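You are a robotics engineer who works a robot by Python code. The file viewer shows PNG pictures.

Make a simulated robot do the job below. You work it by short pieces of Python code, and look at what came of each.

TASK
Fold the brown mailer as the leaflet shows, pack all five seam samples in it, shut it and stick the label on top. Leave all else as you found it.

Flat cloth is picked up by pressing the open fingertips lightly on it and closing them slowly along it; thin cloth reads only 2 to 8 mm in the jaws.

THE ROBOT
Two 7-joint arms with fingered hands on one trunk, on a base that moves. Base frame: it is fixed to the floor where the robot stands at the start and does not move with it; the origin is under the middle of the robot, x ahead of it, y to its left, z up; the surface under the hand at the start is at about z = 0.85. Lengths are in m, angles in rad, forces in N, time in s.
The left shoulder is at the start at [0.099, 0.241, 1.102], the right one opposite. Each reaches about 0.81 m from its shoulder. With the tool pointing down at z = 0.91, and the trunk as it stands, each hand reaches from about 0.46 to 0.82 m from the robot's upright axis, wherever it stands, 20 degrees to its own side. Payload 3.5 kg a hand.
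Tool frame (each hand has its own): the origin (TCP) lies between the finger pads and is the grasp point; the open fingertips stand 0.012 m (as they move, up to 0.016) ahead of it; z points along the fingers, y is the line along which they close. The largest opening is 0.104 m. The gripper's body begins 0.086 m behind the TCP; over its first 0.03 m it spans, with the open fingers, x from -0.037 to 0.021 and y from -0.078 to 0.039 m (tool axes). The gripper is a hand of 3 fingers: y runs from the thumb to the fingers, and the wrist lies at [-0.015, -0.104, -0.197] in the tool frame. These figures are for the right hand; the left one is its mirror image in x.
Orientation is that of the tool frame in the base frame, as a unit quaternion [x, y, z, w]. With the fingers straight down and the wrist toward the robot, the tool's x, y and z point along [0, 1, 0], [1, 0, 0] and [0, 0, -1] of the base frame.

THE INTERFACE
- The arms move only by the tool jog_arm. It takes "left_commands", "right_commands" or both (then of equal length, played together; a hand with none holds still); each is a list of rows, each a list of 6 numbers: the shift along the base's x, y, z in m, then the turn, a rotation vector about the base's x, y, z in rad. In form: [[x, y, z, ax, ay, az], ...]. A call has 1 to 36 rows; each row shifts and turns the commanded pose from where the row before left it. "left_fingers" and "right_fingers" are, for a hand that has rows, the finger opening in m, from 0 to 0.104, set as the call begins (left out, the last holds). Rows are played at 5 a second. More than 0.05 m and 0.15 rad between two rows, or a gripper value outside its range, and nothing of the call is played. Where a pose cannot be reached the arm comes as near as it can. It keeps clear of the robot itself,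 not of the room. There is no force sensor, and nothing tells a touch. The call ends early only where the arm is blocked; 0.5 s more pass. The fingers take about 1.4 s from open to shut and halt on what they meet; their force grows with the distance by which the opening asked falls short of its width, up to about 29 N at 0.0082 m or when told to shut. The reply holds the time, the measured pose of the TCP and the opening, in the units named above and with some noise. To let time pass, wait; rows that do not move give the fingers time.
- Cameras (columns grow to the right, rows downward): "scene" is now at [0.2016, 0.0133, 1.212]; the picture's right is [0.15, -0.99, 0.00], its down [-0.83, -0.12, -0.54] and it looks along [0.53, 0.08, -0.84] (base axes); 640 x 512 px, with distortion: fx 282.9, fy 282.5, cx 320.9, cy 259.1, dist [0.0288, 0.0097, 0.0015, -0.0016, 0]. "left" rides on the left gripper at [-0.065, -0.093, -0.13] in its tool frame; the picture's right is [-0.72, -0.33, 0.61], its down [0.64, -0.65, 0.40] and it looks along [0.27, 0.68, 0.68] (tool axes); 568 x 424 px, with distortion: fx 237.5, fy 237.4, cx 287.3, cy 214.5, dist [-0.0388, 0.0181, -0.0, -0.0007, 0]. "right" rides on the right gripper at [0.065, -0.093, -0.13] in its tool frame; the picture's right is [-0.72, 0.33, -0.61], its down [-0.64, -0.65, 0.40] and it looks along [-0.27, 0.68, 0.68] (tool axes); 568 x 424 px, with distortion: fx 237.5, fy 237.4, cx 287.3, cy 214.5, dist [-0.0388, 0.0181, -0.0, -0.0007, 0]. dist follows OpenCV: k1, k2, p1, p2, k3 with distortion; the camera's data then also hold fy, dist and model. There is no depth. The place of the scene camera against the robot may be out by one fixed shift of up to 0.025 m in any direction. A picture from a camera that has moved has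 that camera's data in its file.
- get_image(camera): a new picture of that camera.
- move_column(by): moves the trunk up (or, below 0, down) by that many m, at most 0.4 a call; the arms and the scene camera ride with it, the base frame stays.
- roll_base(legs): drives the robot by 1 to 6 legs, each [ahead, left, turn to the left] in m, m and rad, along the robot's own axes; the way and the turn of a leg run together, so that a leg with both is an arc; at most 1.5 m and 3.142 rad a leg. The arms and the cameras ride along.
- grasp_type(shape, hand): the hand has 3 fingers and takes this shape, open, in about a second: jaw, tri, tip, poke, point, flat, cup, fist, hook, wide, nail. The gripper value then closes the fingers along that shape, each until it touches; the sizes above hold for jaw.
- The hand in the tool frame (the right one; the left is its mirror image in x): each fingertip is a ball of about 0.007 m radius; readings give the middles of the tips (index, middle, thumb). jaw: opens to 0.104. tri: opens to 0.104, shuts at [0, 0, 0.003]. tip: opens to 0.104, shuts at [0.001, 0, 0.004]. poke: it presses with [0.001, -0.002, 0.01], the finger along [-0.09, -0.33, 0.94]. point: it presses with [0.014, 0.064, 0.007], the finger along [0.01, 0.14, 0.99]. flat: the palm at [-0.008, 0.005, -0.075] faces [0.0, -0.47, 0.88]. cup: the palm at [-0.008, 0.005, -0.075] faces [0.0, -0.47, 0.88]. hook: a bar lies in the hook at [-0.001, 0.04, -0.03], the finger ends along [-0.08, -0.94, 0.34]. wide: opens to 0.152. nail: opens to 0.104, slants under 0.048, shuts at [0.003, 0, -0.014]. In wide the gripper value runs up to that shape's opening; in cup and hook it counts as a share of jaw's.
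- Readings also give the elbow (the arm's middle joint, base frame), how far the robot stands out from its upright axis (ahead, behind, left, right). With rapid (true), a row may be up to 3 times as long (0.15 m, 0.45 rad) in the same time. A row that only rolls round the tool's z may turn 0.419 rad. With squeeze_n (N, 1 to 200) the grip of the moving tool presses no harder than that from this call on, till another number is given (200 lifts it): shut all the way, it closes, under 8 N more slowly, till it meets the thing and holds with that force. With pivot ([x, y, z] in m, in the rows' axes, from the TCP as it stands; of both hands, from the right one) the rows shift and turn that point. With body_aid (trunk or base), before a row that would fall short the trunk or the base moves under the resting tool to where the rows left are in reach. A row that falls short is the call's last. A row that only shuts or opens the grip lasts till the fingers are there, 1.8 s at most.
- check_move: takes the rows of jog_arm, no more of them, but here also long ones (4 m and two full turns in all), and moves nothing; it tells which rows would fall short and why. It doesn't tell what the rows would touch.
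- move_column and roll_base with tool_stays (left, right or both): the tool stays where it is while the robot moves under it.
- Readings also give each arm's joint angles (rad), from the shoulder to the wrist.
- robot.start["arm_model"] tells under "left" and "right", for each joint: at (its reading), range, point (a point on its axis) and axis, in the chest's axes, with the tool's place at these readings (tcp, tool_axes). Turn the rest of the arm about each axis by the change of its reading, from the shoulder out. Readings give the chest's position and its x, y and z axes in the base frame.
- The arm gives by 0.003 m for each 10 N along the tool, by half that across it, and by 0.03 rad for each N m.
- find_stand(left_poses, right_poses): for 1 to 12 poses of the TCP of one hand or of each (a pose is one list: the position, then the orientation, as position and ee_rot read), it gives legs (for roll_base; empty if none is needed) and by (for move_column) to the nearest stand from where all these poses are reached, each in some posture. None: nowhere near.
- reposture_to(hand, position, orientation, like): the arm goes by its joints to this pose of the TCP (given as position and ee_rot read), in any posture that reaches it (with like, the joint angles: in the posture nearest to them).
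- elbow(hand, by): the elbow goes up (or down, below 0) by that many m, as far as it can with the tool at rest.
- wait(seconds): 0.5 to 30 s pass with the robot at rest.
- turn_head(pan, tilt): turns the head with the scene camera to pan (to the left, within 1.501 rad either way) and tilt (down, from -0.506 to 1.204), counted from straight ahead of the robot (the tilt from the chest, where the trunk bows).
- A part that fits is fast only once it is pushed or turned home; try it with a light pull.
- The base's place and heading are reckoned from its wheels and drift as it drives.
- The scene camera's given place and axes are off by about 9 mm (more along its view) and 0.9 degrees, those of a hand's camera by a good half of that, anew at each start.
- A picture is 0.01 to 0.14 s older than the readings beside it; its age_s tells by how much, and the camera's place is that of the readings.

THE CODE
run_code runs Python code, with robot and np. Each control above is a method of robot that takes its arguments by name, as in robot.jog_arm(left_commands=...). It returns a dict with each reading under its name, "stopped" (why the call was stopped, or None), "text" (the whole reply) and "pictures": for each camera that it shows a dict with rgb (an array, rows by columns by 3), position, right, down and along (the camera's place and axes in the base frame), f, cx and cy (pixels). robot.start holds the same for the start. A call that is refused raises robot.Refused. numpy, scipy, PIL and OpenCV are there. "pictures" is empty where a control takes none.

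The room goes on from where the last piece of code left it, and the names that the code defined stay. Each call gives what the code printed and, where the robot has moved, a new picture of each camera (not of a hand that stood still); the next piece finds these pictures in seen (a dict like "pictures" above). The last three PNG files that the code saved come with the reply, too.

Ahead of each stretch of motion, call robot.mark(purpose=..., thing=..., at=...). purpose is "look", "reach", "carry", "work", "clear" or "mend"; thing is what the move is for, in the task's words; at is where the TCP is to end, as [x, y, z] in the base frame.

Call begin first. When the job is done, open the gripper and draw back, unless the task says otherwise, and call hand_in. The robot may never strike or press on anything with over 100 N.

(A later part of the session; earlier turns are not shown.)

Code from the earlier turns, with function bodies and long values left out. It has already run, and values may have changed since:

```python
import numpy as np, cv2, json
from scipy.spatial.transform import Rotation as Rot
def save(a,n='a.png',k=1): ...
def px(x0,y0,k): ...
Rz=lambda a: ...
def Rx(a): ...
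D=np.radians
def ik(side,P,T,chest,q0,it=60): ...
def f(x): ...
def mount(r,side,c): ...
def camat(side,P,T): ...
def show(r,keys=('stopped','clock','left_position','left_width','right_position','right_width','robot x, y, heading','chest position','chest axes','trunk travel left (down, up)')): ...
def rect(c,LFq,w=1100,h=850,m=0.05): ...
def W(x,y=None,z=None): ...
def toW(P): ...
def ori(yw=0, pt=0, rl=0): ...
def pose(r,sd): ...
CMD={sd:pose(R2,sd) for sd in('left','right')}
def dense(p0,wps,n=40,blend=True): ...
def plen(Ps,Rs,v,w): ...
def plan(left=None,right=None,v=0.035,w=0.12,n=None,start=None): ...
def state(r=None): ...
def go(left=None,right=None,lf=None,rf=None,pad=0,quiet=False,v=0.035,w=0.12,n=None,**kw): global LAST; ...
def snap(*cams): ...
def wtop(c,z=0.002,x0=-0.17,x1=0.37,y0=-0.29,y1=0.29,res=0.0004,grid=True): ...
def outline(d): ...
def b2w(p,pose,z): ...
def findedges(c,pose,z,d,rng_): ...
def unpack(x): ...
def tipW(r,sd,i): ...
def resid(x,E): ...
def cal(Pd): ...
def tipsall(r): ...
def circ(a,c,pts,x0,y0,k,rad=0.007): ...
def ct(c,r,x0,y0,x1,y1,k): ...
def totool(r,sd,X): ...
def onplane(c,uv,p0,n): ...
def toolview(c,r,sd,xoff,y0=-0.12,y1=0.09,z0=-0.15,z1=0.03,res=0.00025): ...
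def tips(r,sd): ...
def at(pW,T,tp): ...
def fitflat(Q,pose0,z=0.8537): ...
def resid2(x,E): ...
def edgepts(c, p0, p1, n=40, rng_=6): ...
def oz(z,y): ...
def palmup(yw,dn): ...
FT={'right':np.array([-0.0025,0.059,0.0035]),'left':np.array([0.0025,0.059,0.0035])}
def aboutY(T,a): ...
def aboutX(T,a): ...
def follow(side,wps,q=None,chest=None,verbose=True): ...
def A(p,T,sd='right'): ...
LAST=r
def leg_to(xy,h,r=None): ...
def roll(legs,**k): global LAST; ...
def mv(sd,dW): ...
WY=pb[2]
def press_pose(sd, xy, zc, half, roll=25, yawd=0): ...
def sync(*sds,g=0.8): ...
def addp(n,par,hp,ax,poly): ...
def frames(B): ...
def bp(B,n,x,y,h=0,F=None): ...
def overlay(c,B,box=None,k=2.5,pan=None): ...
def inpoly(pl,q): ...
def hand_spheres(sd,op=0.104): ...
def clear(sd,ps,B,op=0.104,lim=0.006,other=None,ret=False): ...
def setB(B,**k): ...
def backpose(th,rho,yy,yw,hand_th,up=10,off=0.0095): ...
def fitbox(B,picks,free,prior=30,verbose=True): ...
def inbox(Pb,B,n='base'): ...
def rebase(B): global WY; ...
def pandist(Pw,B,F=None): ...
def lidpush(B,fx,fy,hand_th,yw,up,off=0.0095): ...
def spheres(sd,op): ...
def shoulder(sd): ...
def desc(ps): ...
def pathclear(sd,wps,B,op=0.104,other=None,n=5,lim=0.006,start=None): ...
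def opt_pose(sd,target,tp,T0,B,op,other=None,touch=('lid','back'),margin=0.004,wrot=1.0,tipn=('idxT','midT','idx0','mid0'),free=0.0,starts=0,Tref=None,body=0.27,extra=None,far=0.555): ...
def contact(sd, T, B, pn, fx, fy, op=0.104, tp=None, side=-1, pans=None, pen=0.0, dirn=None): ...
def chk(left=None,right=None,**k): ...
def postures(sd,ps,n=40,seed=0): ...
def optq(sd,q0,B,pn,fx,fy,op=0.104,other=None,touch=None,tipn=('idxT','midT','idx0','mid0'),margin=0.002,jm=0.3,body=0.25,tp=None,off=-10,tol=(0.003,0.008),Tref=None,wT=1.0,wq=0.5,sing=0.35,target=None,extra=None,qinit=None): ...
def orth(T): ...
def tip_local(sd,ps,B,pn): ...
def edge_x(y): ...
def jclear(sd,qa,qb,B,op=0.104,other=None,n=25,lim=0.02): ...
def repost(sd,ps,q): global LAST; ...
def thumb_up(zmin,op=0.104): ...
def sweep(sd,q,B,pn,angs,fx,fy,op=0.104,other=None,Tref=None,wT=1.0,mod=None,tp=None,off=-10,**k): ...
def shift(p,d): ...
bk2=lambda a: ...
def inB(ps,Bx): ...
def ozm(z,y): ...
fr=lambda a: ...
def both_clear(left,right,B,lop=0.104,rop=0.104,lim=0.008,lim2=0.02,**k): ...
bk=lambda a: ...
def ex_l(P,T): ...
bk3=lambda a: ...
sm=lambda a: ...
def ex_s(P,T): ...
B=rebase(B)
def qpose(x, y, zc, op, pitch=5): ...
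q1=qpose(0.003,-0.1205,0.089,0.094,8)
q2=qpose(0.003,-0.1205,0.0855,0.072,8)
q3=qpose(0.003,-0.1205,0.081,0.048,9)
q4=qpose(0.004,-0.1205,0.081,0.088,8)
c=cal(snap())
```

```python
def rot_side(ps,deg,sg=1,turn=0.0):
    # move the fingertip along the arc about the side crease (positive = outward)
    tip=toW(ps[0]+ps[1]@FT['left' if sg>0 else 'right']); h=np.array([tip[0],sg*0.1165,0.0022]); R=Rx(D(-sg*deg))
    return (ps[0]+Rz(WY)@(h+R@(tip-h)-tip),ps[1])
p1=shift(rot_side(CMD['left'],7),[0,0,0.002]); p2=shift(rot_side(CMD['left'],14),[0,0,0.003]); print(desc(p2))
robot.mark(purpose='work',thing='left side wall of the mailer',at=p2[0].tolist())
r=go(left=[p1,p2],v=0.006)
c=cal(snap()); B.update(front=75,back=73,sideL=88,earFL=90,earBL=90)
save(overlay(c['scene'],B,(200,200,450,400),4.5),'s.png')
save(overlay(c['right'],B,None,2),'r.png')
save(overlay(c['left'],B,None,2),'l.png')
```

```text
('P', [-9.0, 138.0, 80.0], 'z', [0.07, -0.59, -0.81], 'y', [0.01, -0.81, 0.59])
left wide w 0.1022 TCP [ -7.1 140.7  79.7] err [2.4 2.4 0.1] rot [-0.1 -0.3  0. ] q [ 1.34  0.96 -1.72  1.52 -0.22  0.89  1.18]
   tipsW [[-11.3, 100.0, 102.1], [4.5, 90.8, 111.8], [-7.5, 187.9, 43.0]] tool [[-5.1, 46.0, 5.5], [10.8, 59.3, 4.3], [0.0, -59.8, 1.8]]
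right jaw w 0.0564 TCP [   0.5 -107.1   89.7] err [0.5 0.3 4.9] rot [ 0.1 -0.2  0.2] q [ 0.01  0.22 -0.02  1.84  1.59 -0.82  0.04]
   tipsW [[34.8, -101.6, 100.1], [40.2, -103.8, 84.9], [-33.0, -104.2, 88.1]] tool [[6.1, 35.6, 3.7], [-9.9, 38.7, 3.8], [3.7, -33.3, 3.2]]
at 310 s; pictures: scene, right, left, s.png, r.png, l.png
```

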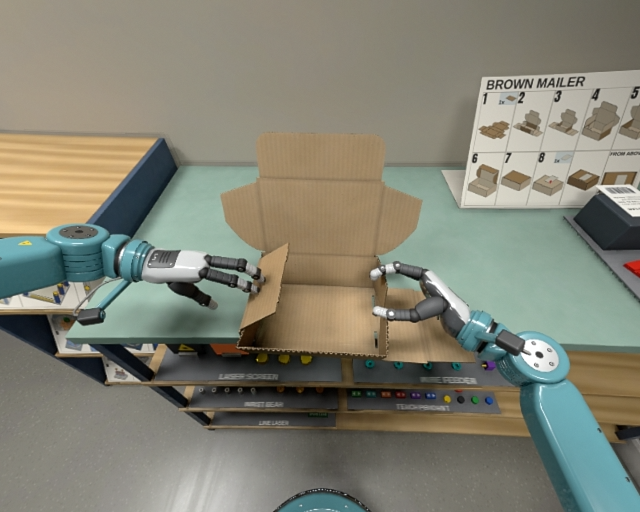

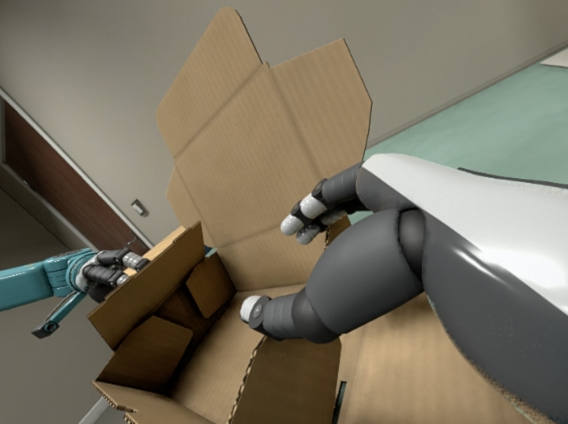

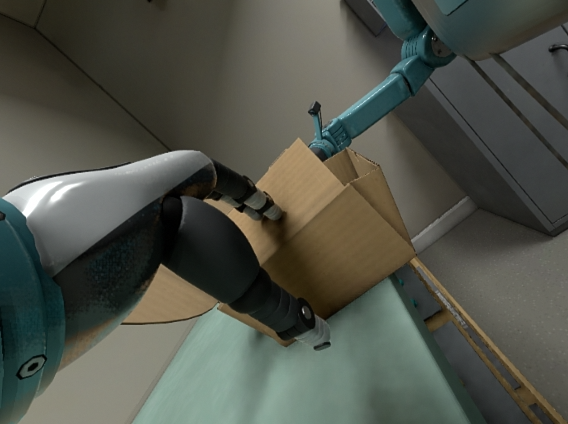

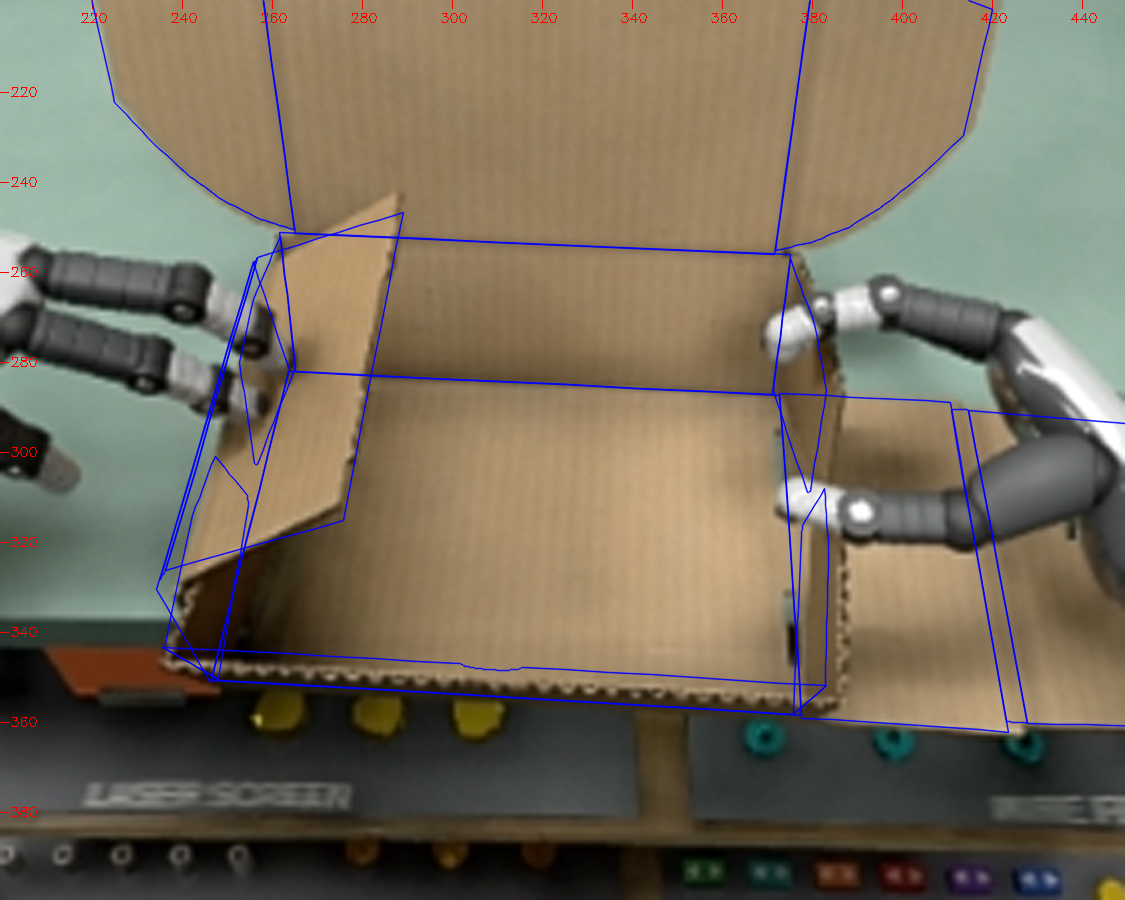

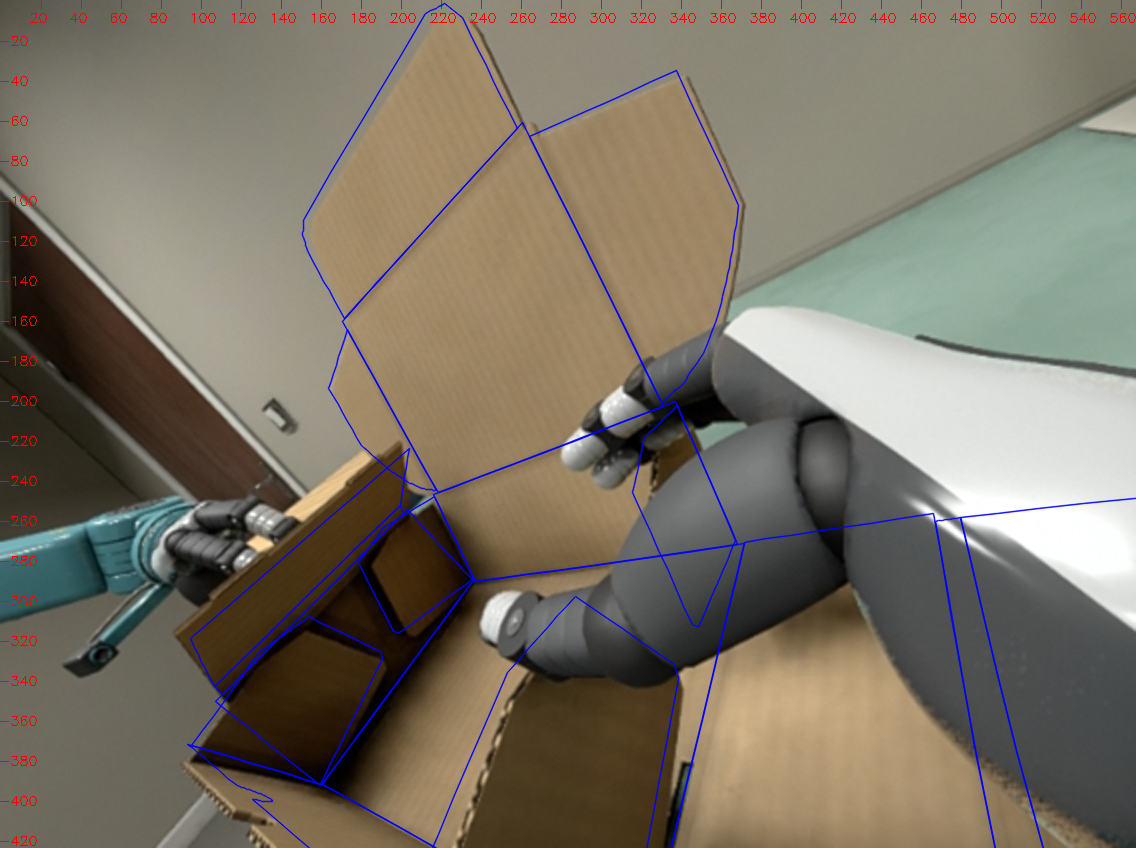

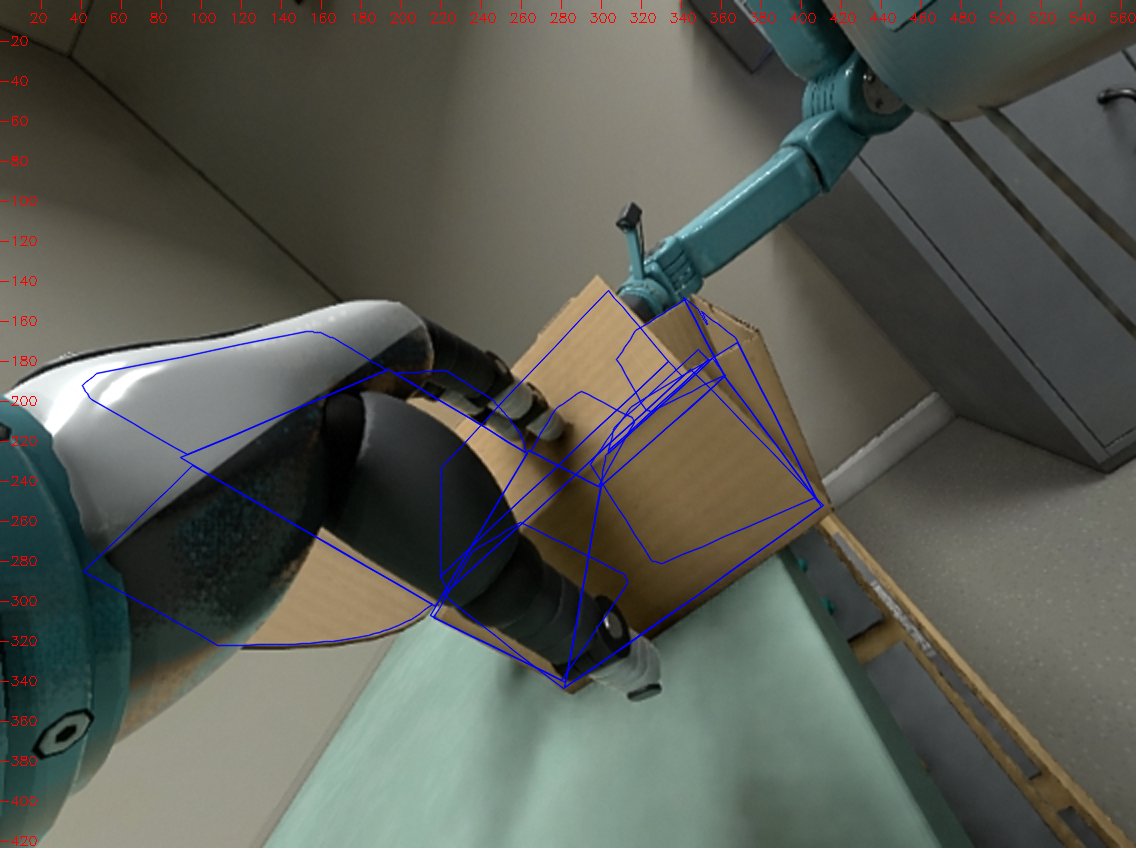

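```python
robot.mark(purpose='work',thing='right ears of the mailer, to hold its walls upright',at=qpose(0.001,-0.1215,0.068,0.03,10)[0].tolist())
go(right=[qpose(0.002,-0.1215,0.072,0.046,9)],rf=0.044,n=1,quiet=True)
r=go(right=[qpose(0.001,-0.1215,0.0695,0.03,10)],rf=0.028,n=1)
c=cal(snap()); B.update(front=82,back=82,sideL=91,stripL=27,innerL=28)
save(overlay(c['scene'],B,(200,200,450,400),4.5),'s.png')
save(overlay(c['right'],B,None,2),'r.png')
```

```text
left wide w 0.1022 TCP [ -6.6 140.4  80.1] err [2.9 2.1 0.5] rot [-0.1 -0.3  0. ] q [ 1.34  0.96 -1.72  1.51 -0.22  0.89  1.18]
   tipsW [[-11.9, 97.1, 105.0], [5.0, 90.5, 112.2], [-7.0, 187.6, 43.4]] tool [[-6.1, 49.6, 4.9], [10.8, 59.3, 4.3], [0.0, -59.8, 1.8]]
right jaw w 0.0299 TCP [  -1.2 -105.1   83. ] err [0.5 2.1 1.6] rot [-0.1  0.3  0.4] q [ 0.01  0.21 -0.02  1.82  1.62 -0.83 -0.04]
   tipsW [[14.0, -102.1, 90.1], [22.1, -103.9, 76.0], [-13.2, -104.7, 81.7]] tool [[4.6, 16.3, 1.6], [-10.8, 21.7, 2.3], [1.0, -12.0, 0.7]]
at 312 s; pictures: scene, right, s.png, r.png
```

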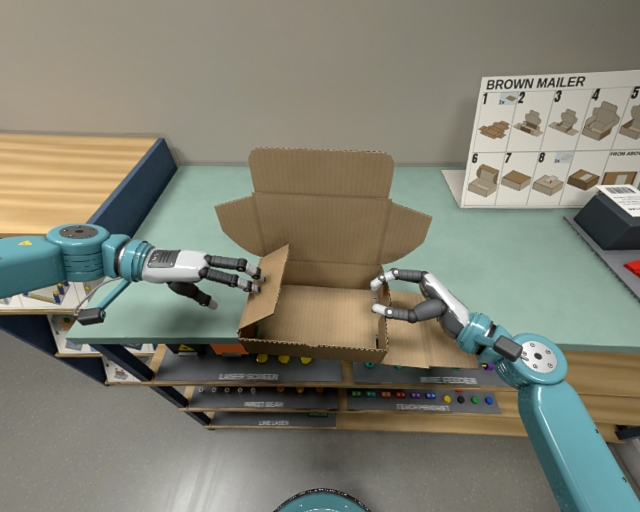

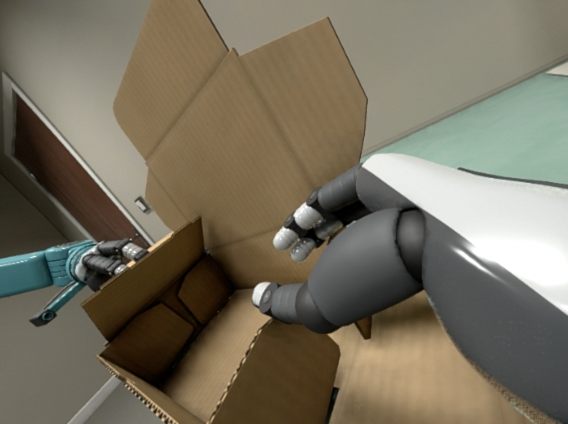

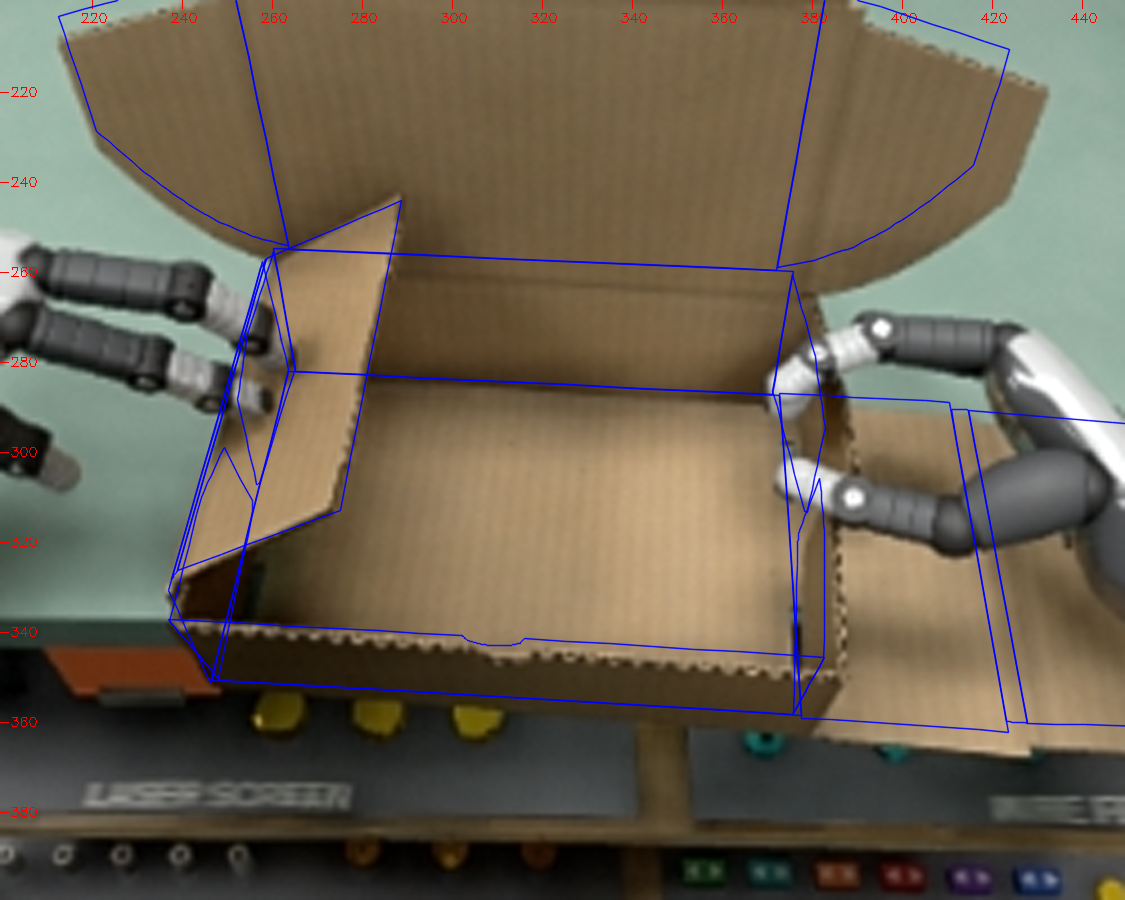

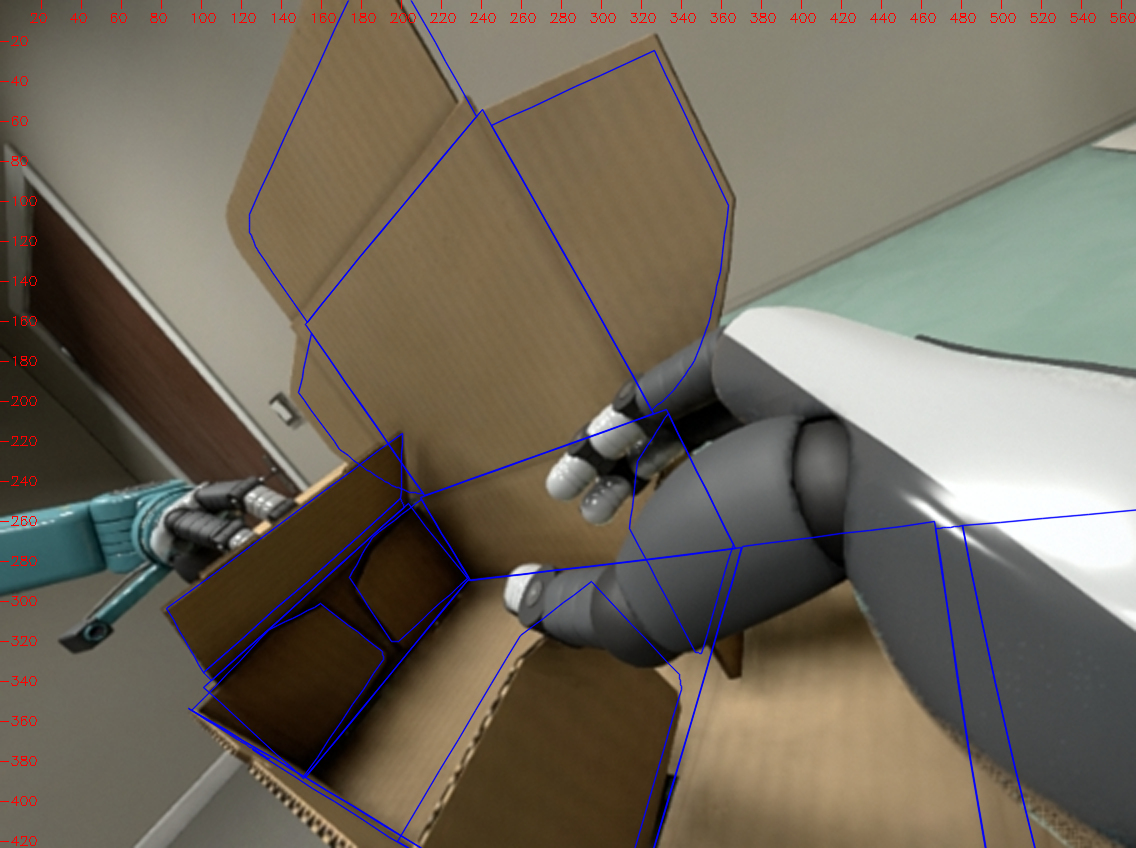

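```python
s=px(200,200,4.5); l=px(0,0,2); cs,cr,cl=c['scene'],c['right'],c['left']
picks=[(cs,'innerL',-70,278,s(331,511)),(cs,'innerL',70,278,s(402,194)),(cs,'wingL',271,174.7,s(58,41)),(cs,'wingR',271,-174.7,s(1048,89)),(cs,'sideR',-77,-195,s(1029,755)),(cs,'front',-153,-113,s(840,678)),(cs,'front',-153,113,s(175,626)),(cs,'front',-143,0,s(507,660)),
(cr,'wingR',271,-174.7,l(656,35)),(cr,'wingR',216,-174.7,l(735,198)),(cr,'innerL',-70,278,l(163,608)),(cr,'innerL',70,278,l(401,433)),(cr,'earBR',80,-185,l(738,677)),(cr,'earFR',-80,-185,l(680,698)),(cs,'base',-40,-110,s(796,640)),(cr,'back',153,113,l(411,505))]
B=fitbox(B,picks,['x','y','yaw','front','back','lid','sideL','stripL','innerL','earFR','earBR'])
save(overlay(c['scene'],B,(200,200,450,400),4.5),'s.png')
save(overlay(c['right'],B,None,2),'r.png')
```

```text
{'x': -2.8, 'y': -5.7, 'yaw': -0.9, 'front': 80.8, 'back': 88.8, 'lid': 0.3, 'sideL': 87.3, 'stripL': 28.2, 'innerL': 29.4, 'earFR': 88.4, 'earBR': 77.6} res [[0.5, 0.5], [-0.0, 1.7], [1.3, -0.3], [-1.6, -0.8], [-1.4, -1.4], [-0.2, -0.4], [0.8, 0.3], [-0.3, -0.4], [-3.4, -5.3], [0.2, 1.0], [-2.0, 0.7], [-0.8, -0.1], [0.4, 3.6], [0.5, -3.2], [-0.8, -0.3], [1.9, -0.7]]
at 312 s; pictures: s.png, r.png
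```

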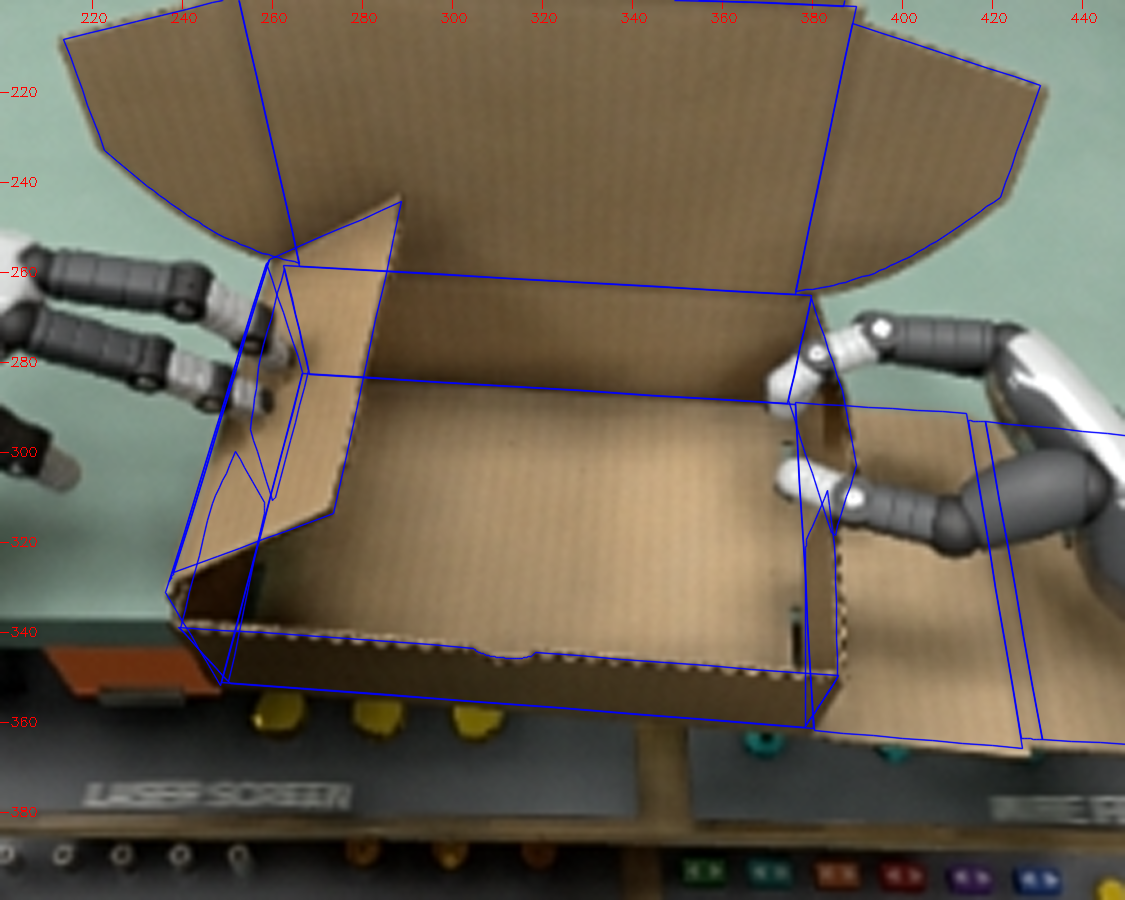

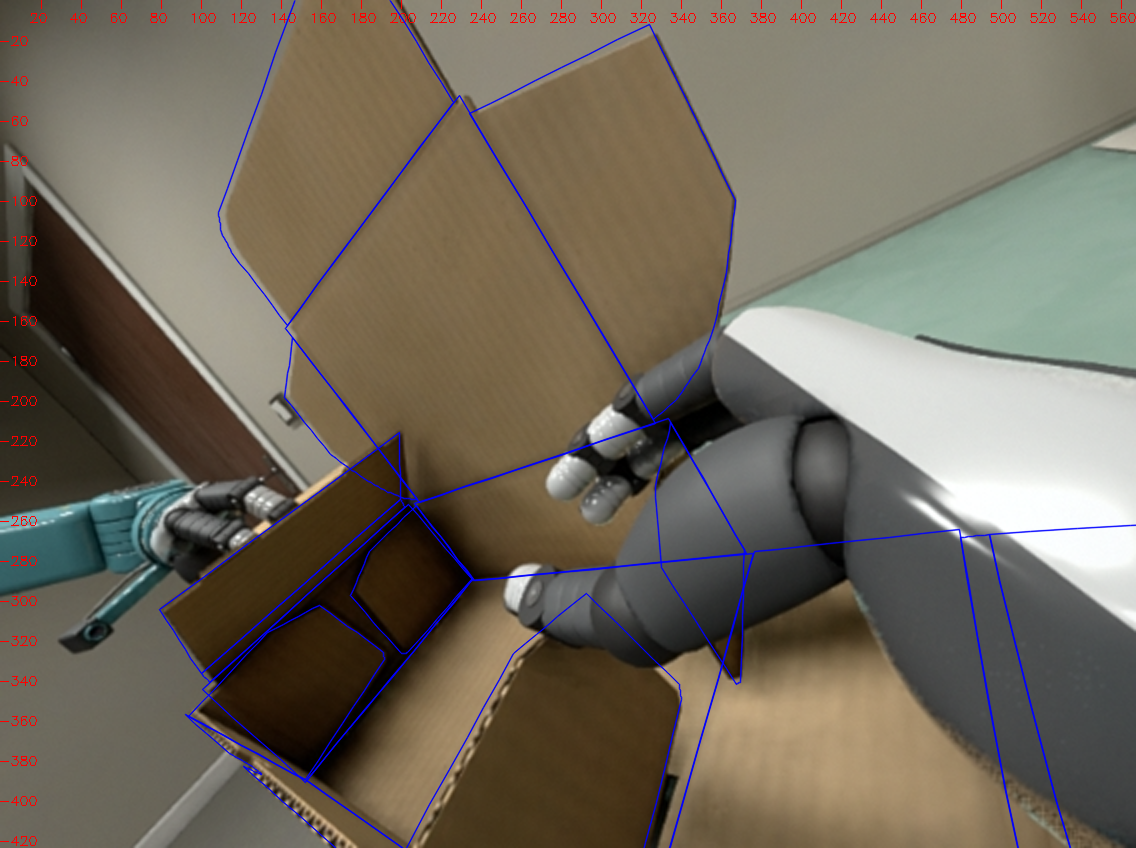

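```python
def turn_about(ps,ptW,axW,deg):
    R=Rot.from_rotvec(Rz(WY)@np.array(axW,float)*D(deg)).as_matrix(); c0=W(np.array(ptW,float)); return (c0+R@(ps[0]-c0),R@ps[1])
q5=turn_about(CMD['right'],[0.028,-0.128,0.072],[0,1,0],-7); q5=turn_about(q5,[0.0,-0.126,0.072],[1,0,0],-3); q5=shift(q5,[-0.002,-0.002,-0.004])
print(desc(q5),clear('right',q5,B,0.016,0.012))
robot.mark(purpose='work',thing='right ears of the mailer, to hold its walls upright',at=q5[0].tolist())
r=go(right=[q5],rf=0.014,n=3)
c=cal(snap()); B.update(front=89,back=90)
save(overlay(c['scene'],B,(200,200,450,400),4.5),'s.png')
save(overlay(c['right'],B,None,2),'r.png')
save(overlay(c['left'],B,None,2),'l.png')
```

```text
('P', [-5.0, -109.0, 73.0], 'z', [0.02, 0.97, -0.22], 'y', [0.95, 0.05, 0.3]) [('earFR', 'th1', -6.3), ('earBR', 'mid1', -7.9)]
left wide w 0.1019 TCP [ -6.7 140.4  79.7] err [2.7 2.1 0.1] rot [-0.1 -0.3  0. ] q [ 1.34  0.96 -1.72  1.51 -0.22  0.89  1.18]
   tipsW [[-11.2, 98.1, 104.0], [4.9, 90.5, 111.8], [-7.2, 187.7, 43.0]] tool [[-5.3, 48.5, 4.9], [10.8, 59.3, 4.3], [0.0, -59.8, 1.8]]
right jaw w 0.0114 TCP [  -3.6 -107.6   74.9] err [1.  1.3 2.1] rot [ 0.  -0.1  0.1] q [-0.    0.22 -0.02  1.78  1.71 -0.82 -0.26]
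   tipsW [[2.5, -103.9, 83.7], [10.4, -107.3, 67.8], [-5.7, -109.2, 74.9]] tool [[7.1, 8.7, 1.8], [-10.8, 11.2, 2.2], [0.3, -2.0, -1.6]]
at 314 s; pictures: scene, right, s.png, r.png, l.png
```

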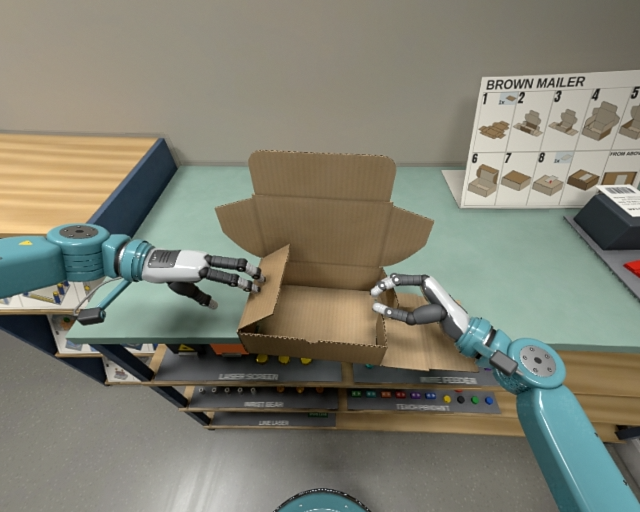

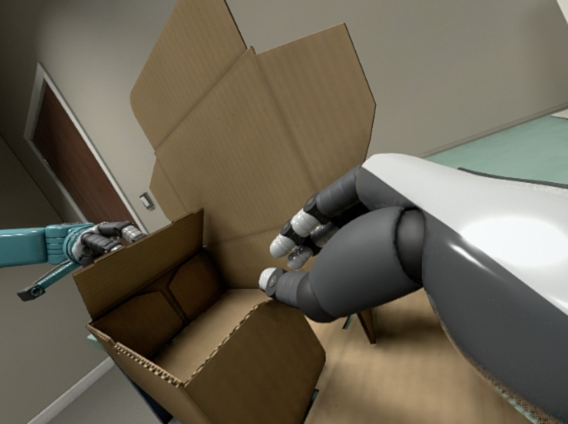

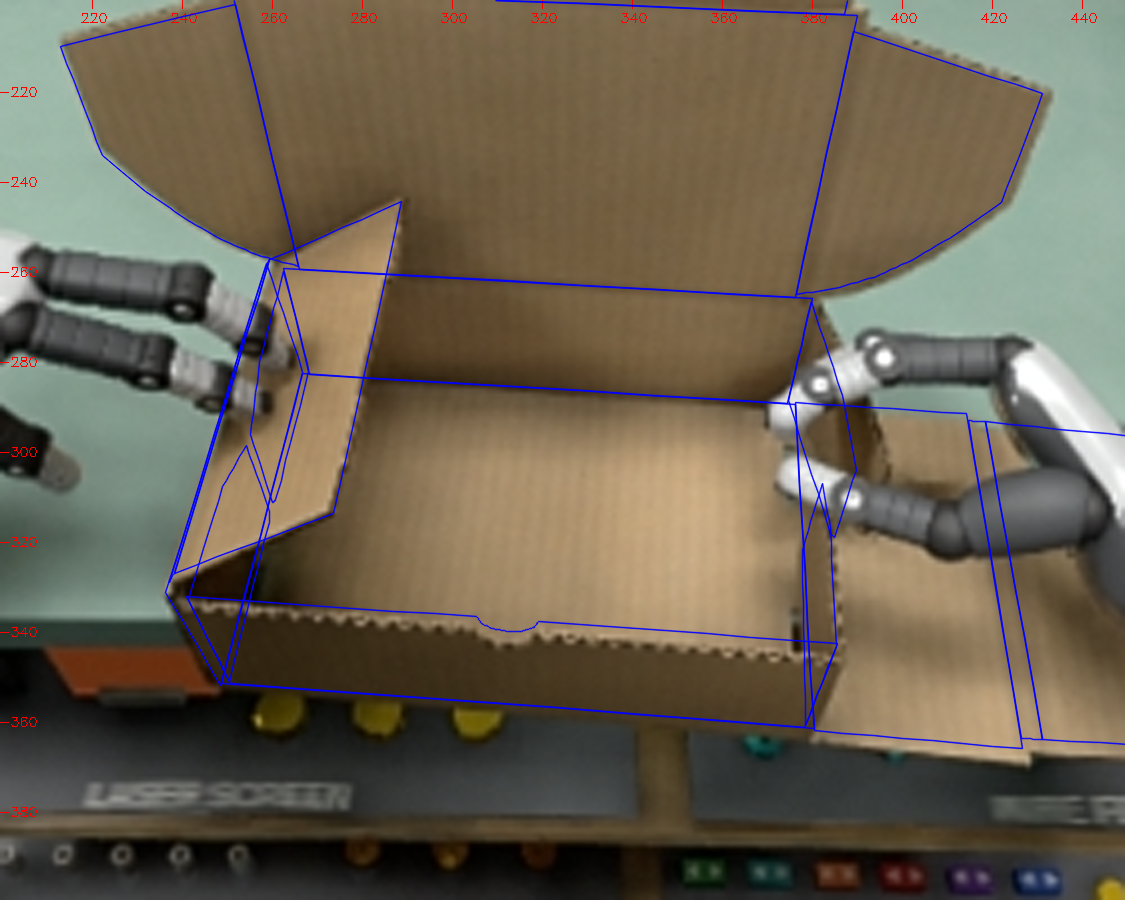

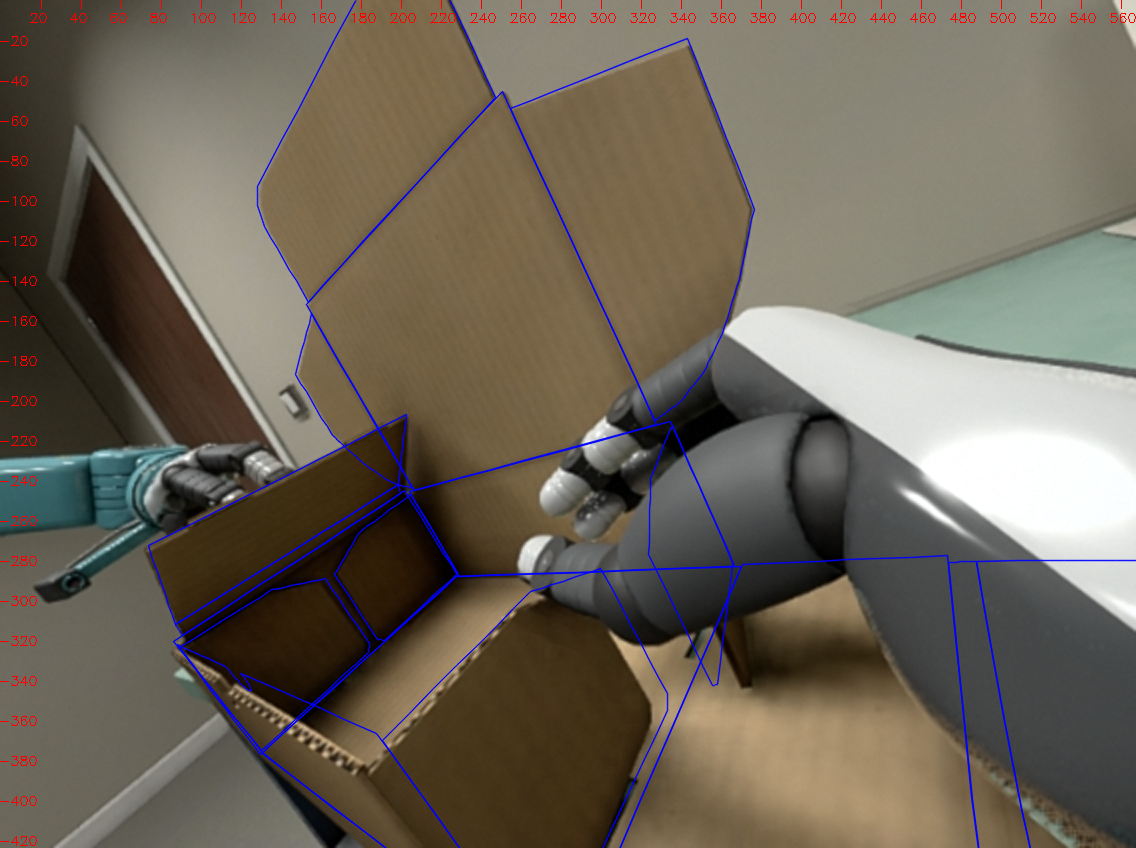

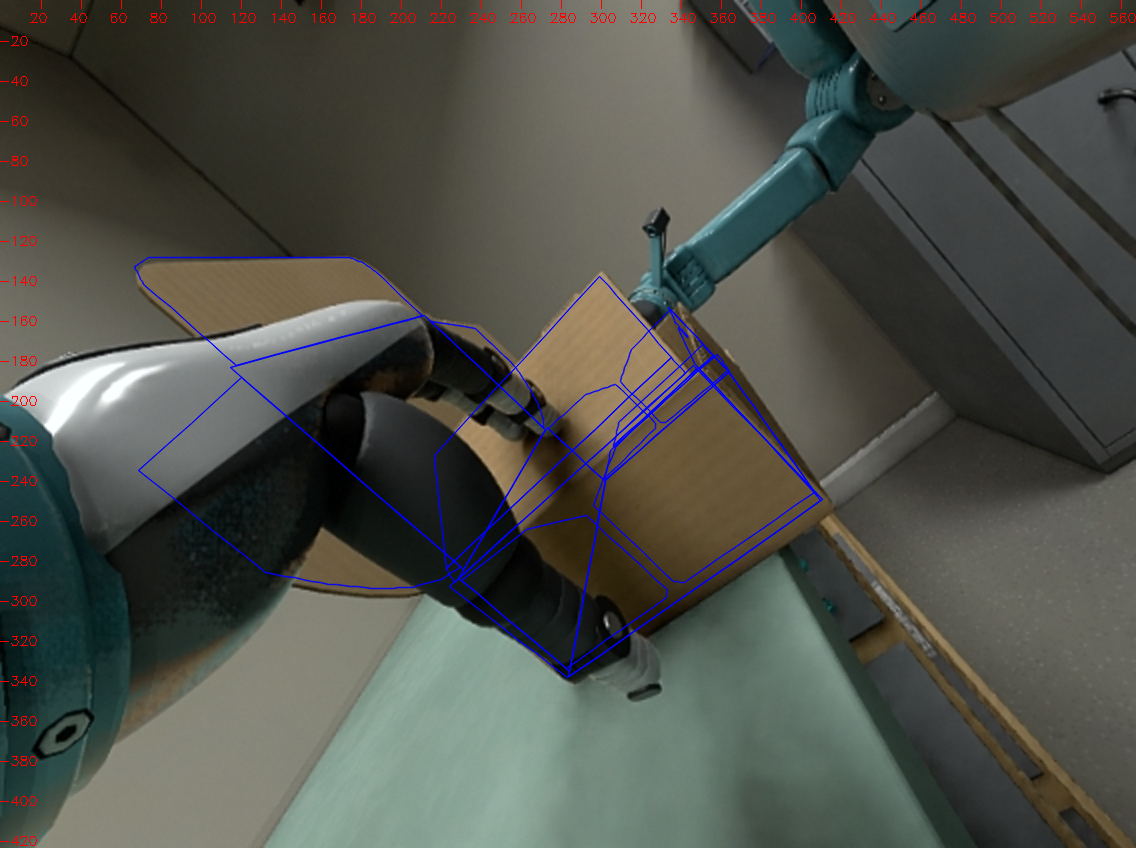

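```python
cs,cr,cl=c['scene'],c['right'],c['left']
picks=[(cs,'innerL',-70,278,s(331,511)),(cs,'innerL',70,278,s(402,197)),(cs,'wingL',271,174.7,s(58,45)),(cs,'wingR',271,-174.7,s(1053,92)),(cs,'sideR',-77,-195,s(1029,765)),(cs,'front',-153,-113,s(840,662)),(cs,'front',-153,113,s(180,603)),(cs,'front',-143,0,s(507,645)),
(cr,'wingR',271,-174.7,l(691,45)),(cr,'innerL',-70,278,l(148,548)),(cr,'innerL',70,278,l(406,416)),(cr,'earBR',80,-185,l(747,685)),(cr,'earFR',-80,-185,l(650,706)),(cs,'base',-40,-110,s(797,635)),(cr,'front',-153,-113,l(365,772)),
(cl,'innerL',-70,278,l(602,272)),(cl,'sideL',-77,116.5,l(831,508)),(cl,'sideL',77,116.5,l(570,680)),(cl,'sideL',-77,195,l(714,362))]
B=fitbox(B,picks,['x','y','yaw','front','back','lid','sideL','stripL','innerL','earFR','earBR']); B=rebase(B)
print(tip_local('left',pose(LAST,'left'),B,'innerL'))
def two_pt(sd,fin,th,x):
    # fingertip and thumb-tip centres (outward u, z in mm) -> pose and opening
    sg=1 if sd=='left' else -1; f=np.array([x,sg*fin[0],fin[1]])/1000; t=np.array([x,sg*th[0],th[1]])/1000; d=np.linalg.norm(f-t); y=(f-t)/d
    z=np.array([0,y[2]*-sg,-abs(y[1])]); T=oz(z,y)
    return at((f+t)/2,T,np.array([FT[sd][0]/2,0,0.003])),d-0.0145
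RL=[((73,112),(168,42)),((54,96),(140,33)),((54.5,68.6),(128,35)),((66,45),(127,35)),((82.5,35),(126.5,35)),((101,32),(126,32))]
SS=[(35,35),(45,45),(57,58),(70,70),(80,80),(90,88)]
rl=[]
for (f,t),(a,b) in zip(RL,SS):
    ps,op=two_pt('left',f,t,-3); B2=dict(B); B2.update(sideL=90,stripL=a,innerL=b,earFL=90,earBL=90); rl.append((shift(ps,[-0.002,-0.002,0]),op))
    print(round(op,3),desc(ps),clear('left',ps,B2,op,0.005))
chk(left=[p for p,_ in rl],v=0.01);
```

```text
{'x': -4.8, 'y': -5.7, 'yaw': -1.3, 'front': 86.9, 'back': 88.8, 'lid': 0.9, 'sideL': 86.9, 'stripL': 30.8, 'innerL': 27.0, 'earFR': 92.1, 'earBR': 68.1} res [[-0.1, 1.5], [-0.1, 1.7], [1.2, -0.4], [-1.9, 0.3], [-1.3, -1.8], [-0.6, -0.7], [0.6, 1.1], [-0.2, -0.4], [-0.8, -4.1], [-2.4, -0.1], [-0.6, -0.2], [-0.1, -0.0], [0.4, -2.5], [-1.0, 2.2], [-6.0, -7.0], [0.0, 0.8], [-2.6, -5.3], [-0.3, -2.3], [-9.0, 1.0]]
[ -0.8 233.6  -7.9]
0.104 ('P', [-4.0, 122.0, 79.0], 'z', [0.0, -0.59, -0.81], 'y', [-0.0, -0.81, 0.59]) [('innerL', 'idxT', 0.4)]
0.092 ('P', [-4.0, 99.0, 67.0], 'z', [-0.0, -0.59, -0.81], 'y', [0.0, -0.81, 0.59]) [('innerL', 'idxT', 0.1)]
0.066 ('P', [-4.0, 92.0, 55.0], 'z', [-0.0, -0.42, -0.91], 'y', [0.0, -0.91, 0.42]) [('sideL', 'thT', 2.0), ('innerL', 'idxT', -1.1)]
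0.047 ('P', [-4.0, 97.0, 43.0], 'z', [0.0, -0.16, -0.99], 'y', [-0.0, -0.99, 0.16]) [('earFL', 'thT', 4.3), ('sideL', 'thT', 0.8), ('innerL', 'idxT', -1.2)]
0.03 ('P', [-4.0, 105.0, 38.0], 'z', [0.0, 0.0, -1.0], 'y', [-0.0, -1.0, 0.0]) [('earFL', 'thT', 3.8), ('sideL', 'thT', 0.3), ('innerL', 'midT', -1.0)]
0.01 ('P', [-4.0, 114.0, 35.0], 'z', [0.0, 0.0, -1.0], 'y', [-0.0, -1.0, 0.0]) [('earFL', 'thT', 3.3), ('earBL', 'midT', 4.7), ('sideL', 'thT', -0.2), ('innerL', 'midT', -3.5)]
every row is in reach
at 314 s; pictures: scene
```

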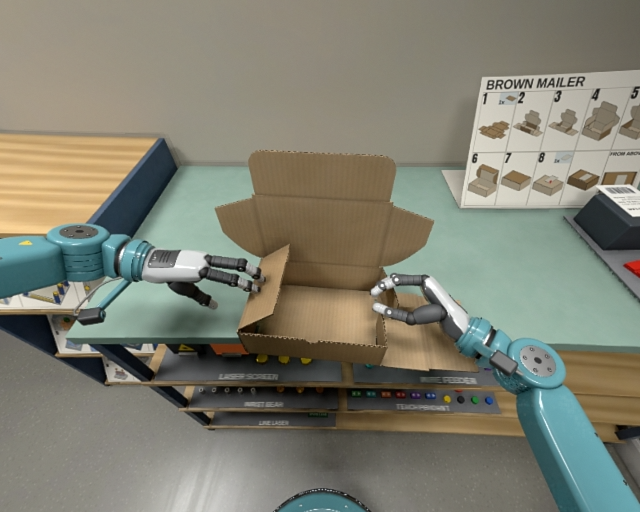

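```python
rl=[(shift(p,[0,0.002,0]),op) for p,op in rl]
robot.mark(purpose='work',thing='left inner wall of the mailer',at=rl[1][0][0].tolist())
go(left=[rl[0][0]],v=0.006,quiet=True)
r=go(left=[rl[1][0]],lf=0.092,v=0.007)
c=cal(snap()); B.update(sideL=90,stripL=45,innerL=45)
save(overlay(c['scene'],B,(200,200,450,400),4.5),'s.png')
save(overlay(c['right'],B,(0,150,300,424),4),'r.png')
save(overlay(c['left'],B,None,2),'l.png')
```

```text
left wide w 0.0899 TCP [ -5.  100.   66.9] err [ 1.2  1.2 -0. ] rot [-0.3 -0.3  0.1] q [ 1.33  0.81 -1.73  1.43 -0.23  0.91  1.22]
   tipsW [[-10.8, 54.4, 96.4], [5.8, 54.2, 96.6], [-4.7, 141.7, 32.3]] tool [[-5.7, 54.2, 3.3], [10.9, 54.4, 3.4], [0.2, -54.1, 3.0]]
right jaw w 0.0148 TCP [   2.7 -102.2   74.7] err [0.3 1.  1.9] rot [-0.1 -0.3  0.1] q [-0.    0.22 -0.02  1.79  1.71 -0.82 -0.26]
   tipsW [[13.6, -95.4, 83.3], [19.9, -99.3, 67.9], [-11.7, -100.4, 68.0]] tool [[6.0, 13.4, 4.7], [-11.0, 14.5, 4.3], [-1.3, -15.6, 3.2]]
at 317 s; pictures: scene, left, s.png, r.png, l.png
```

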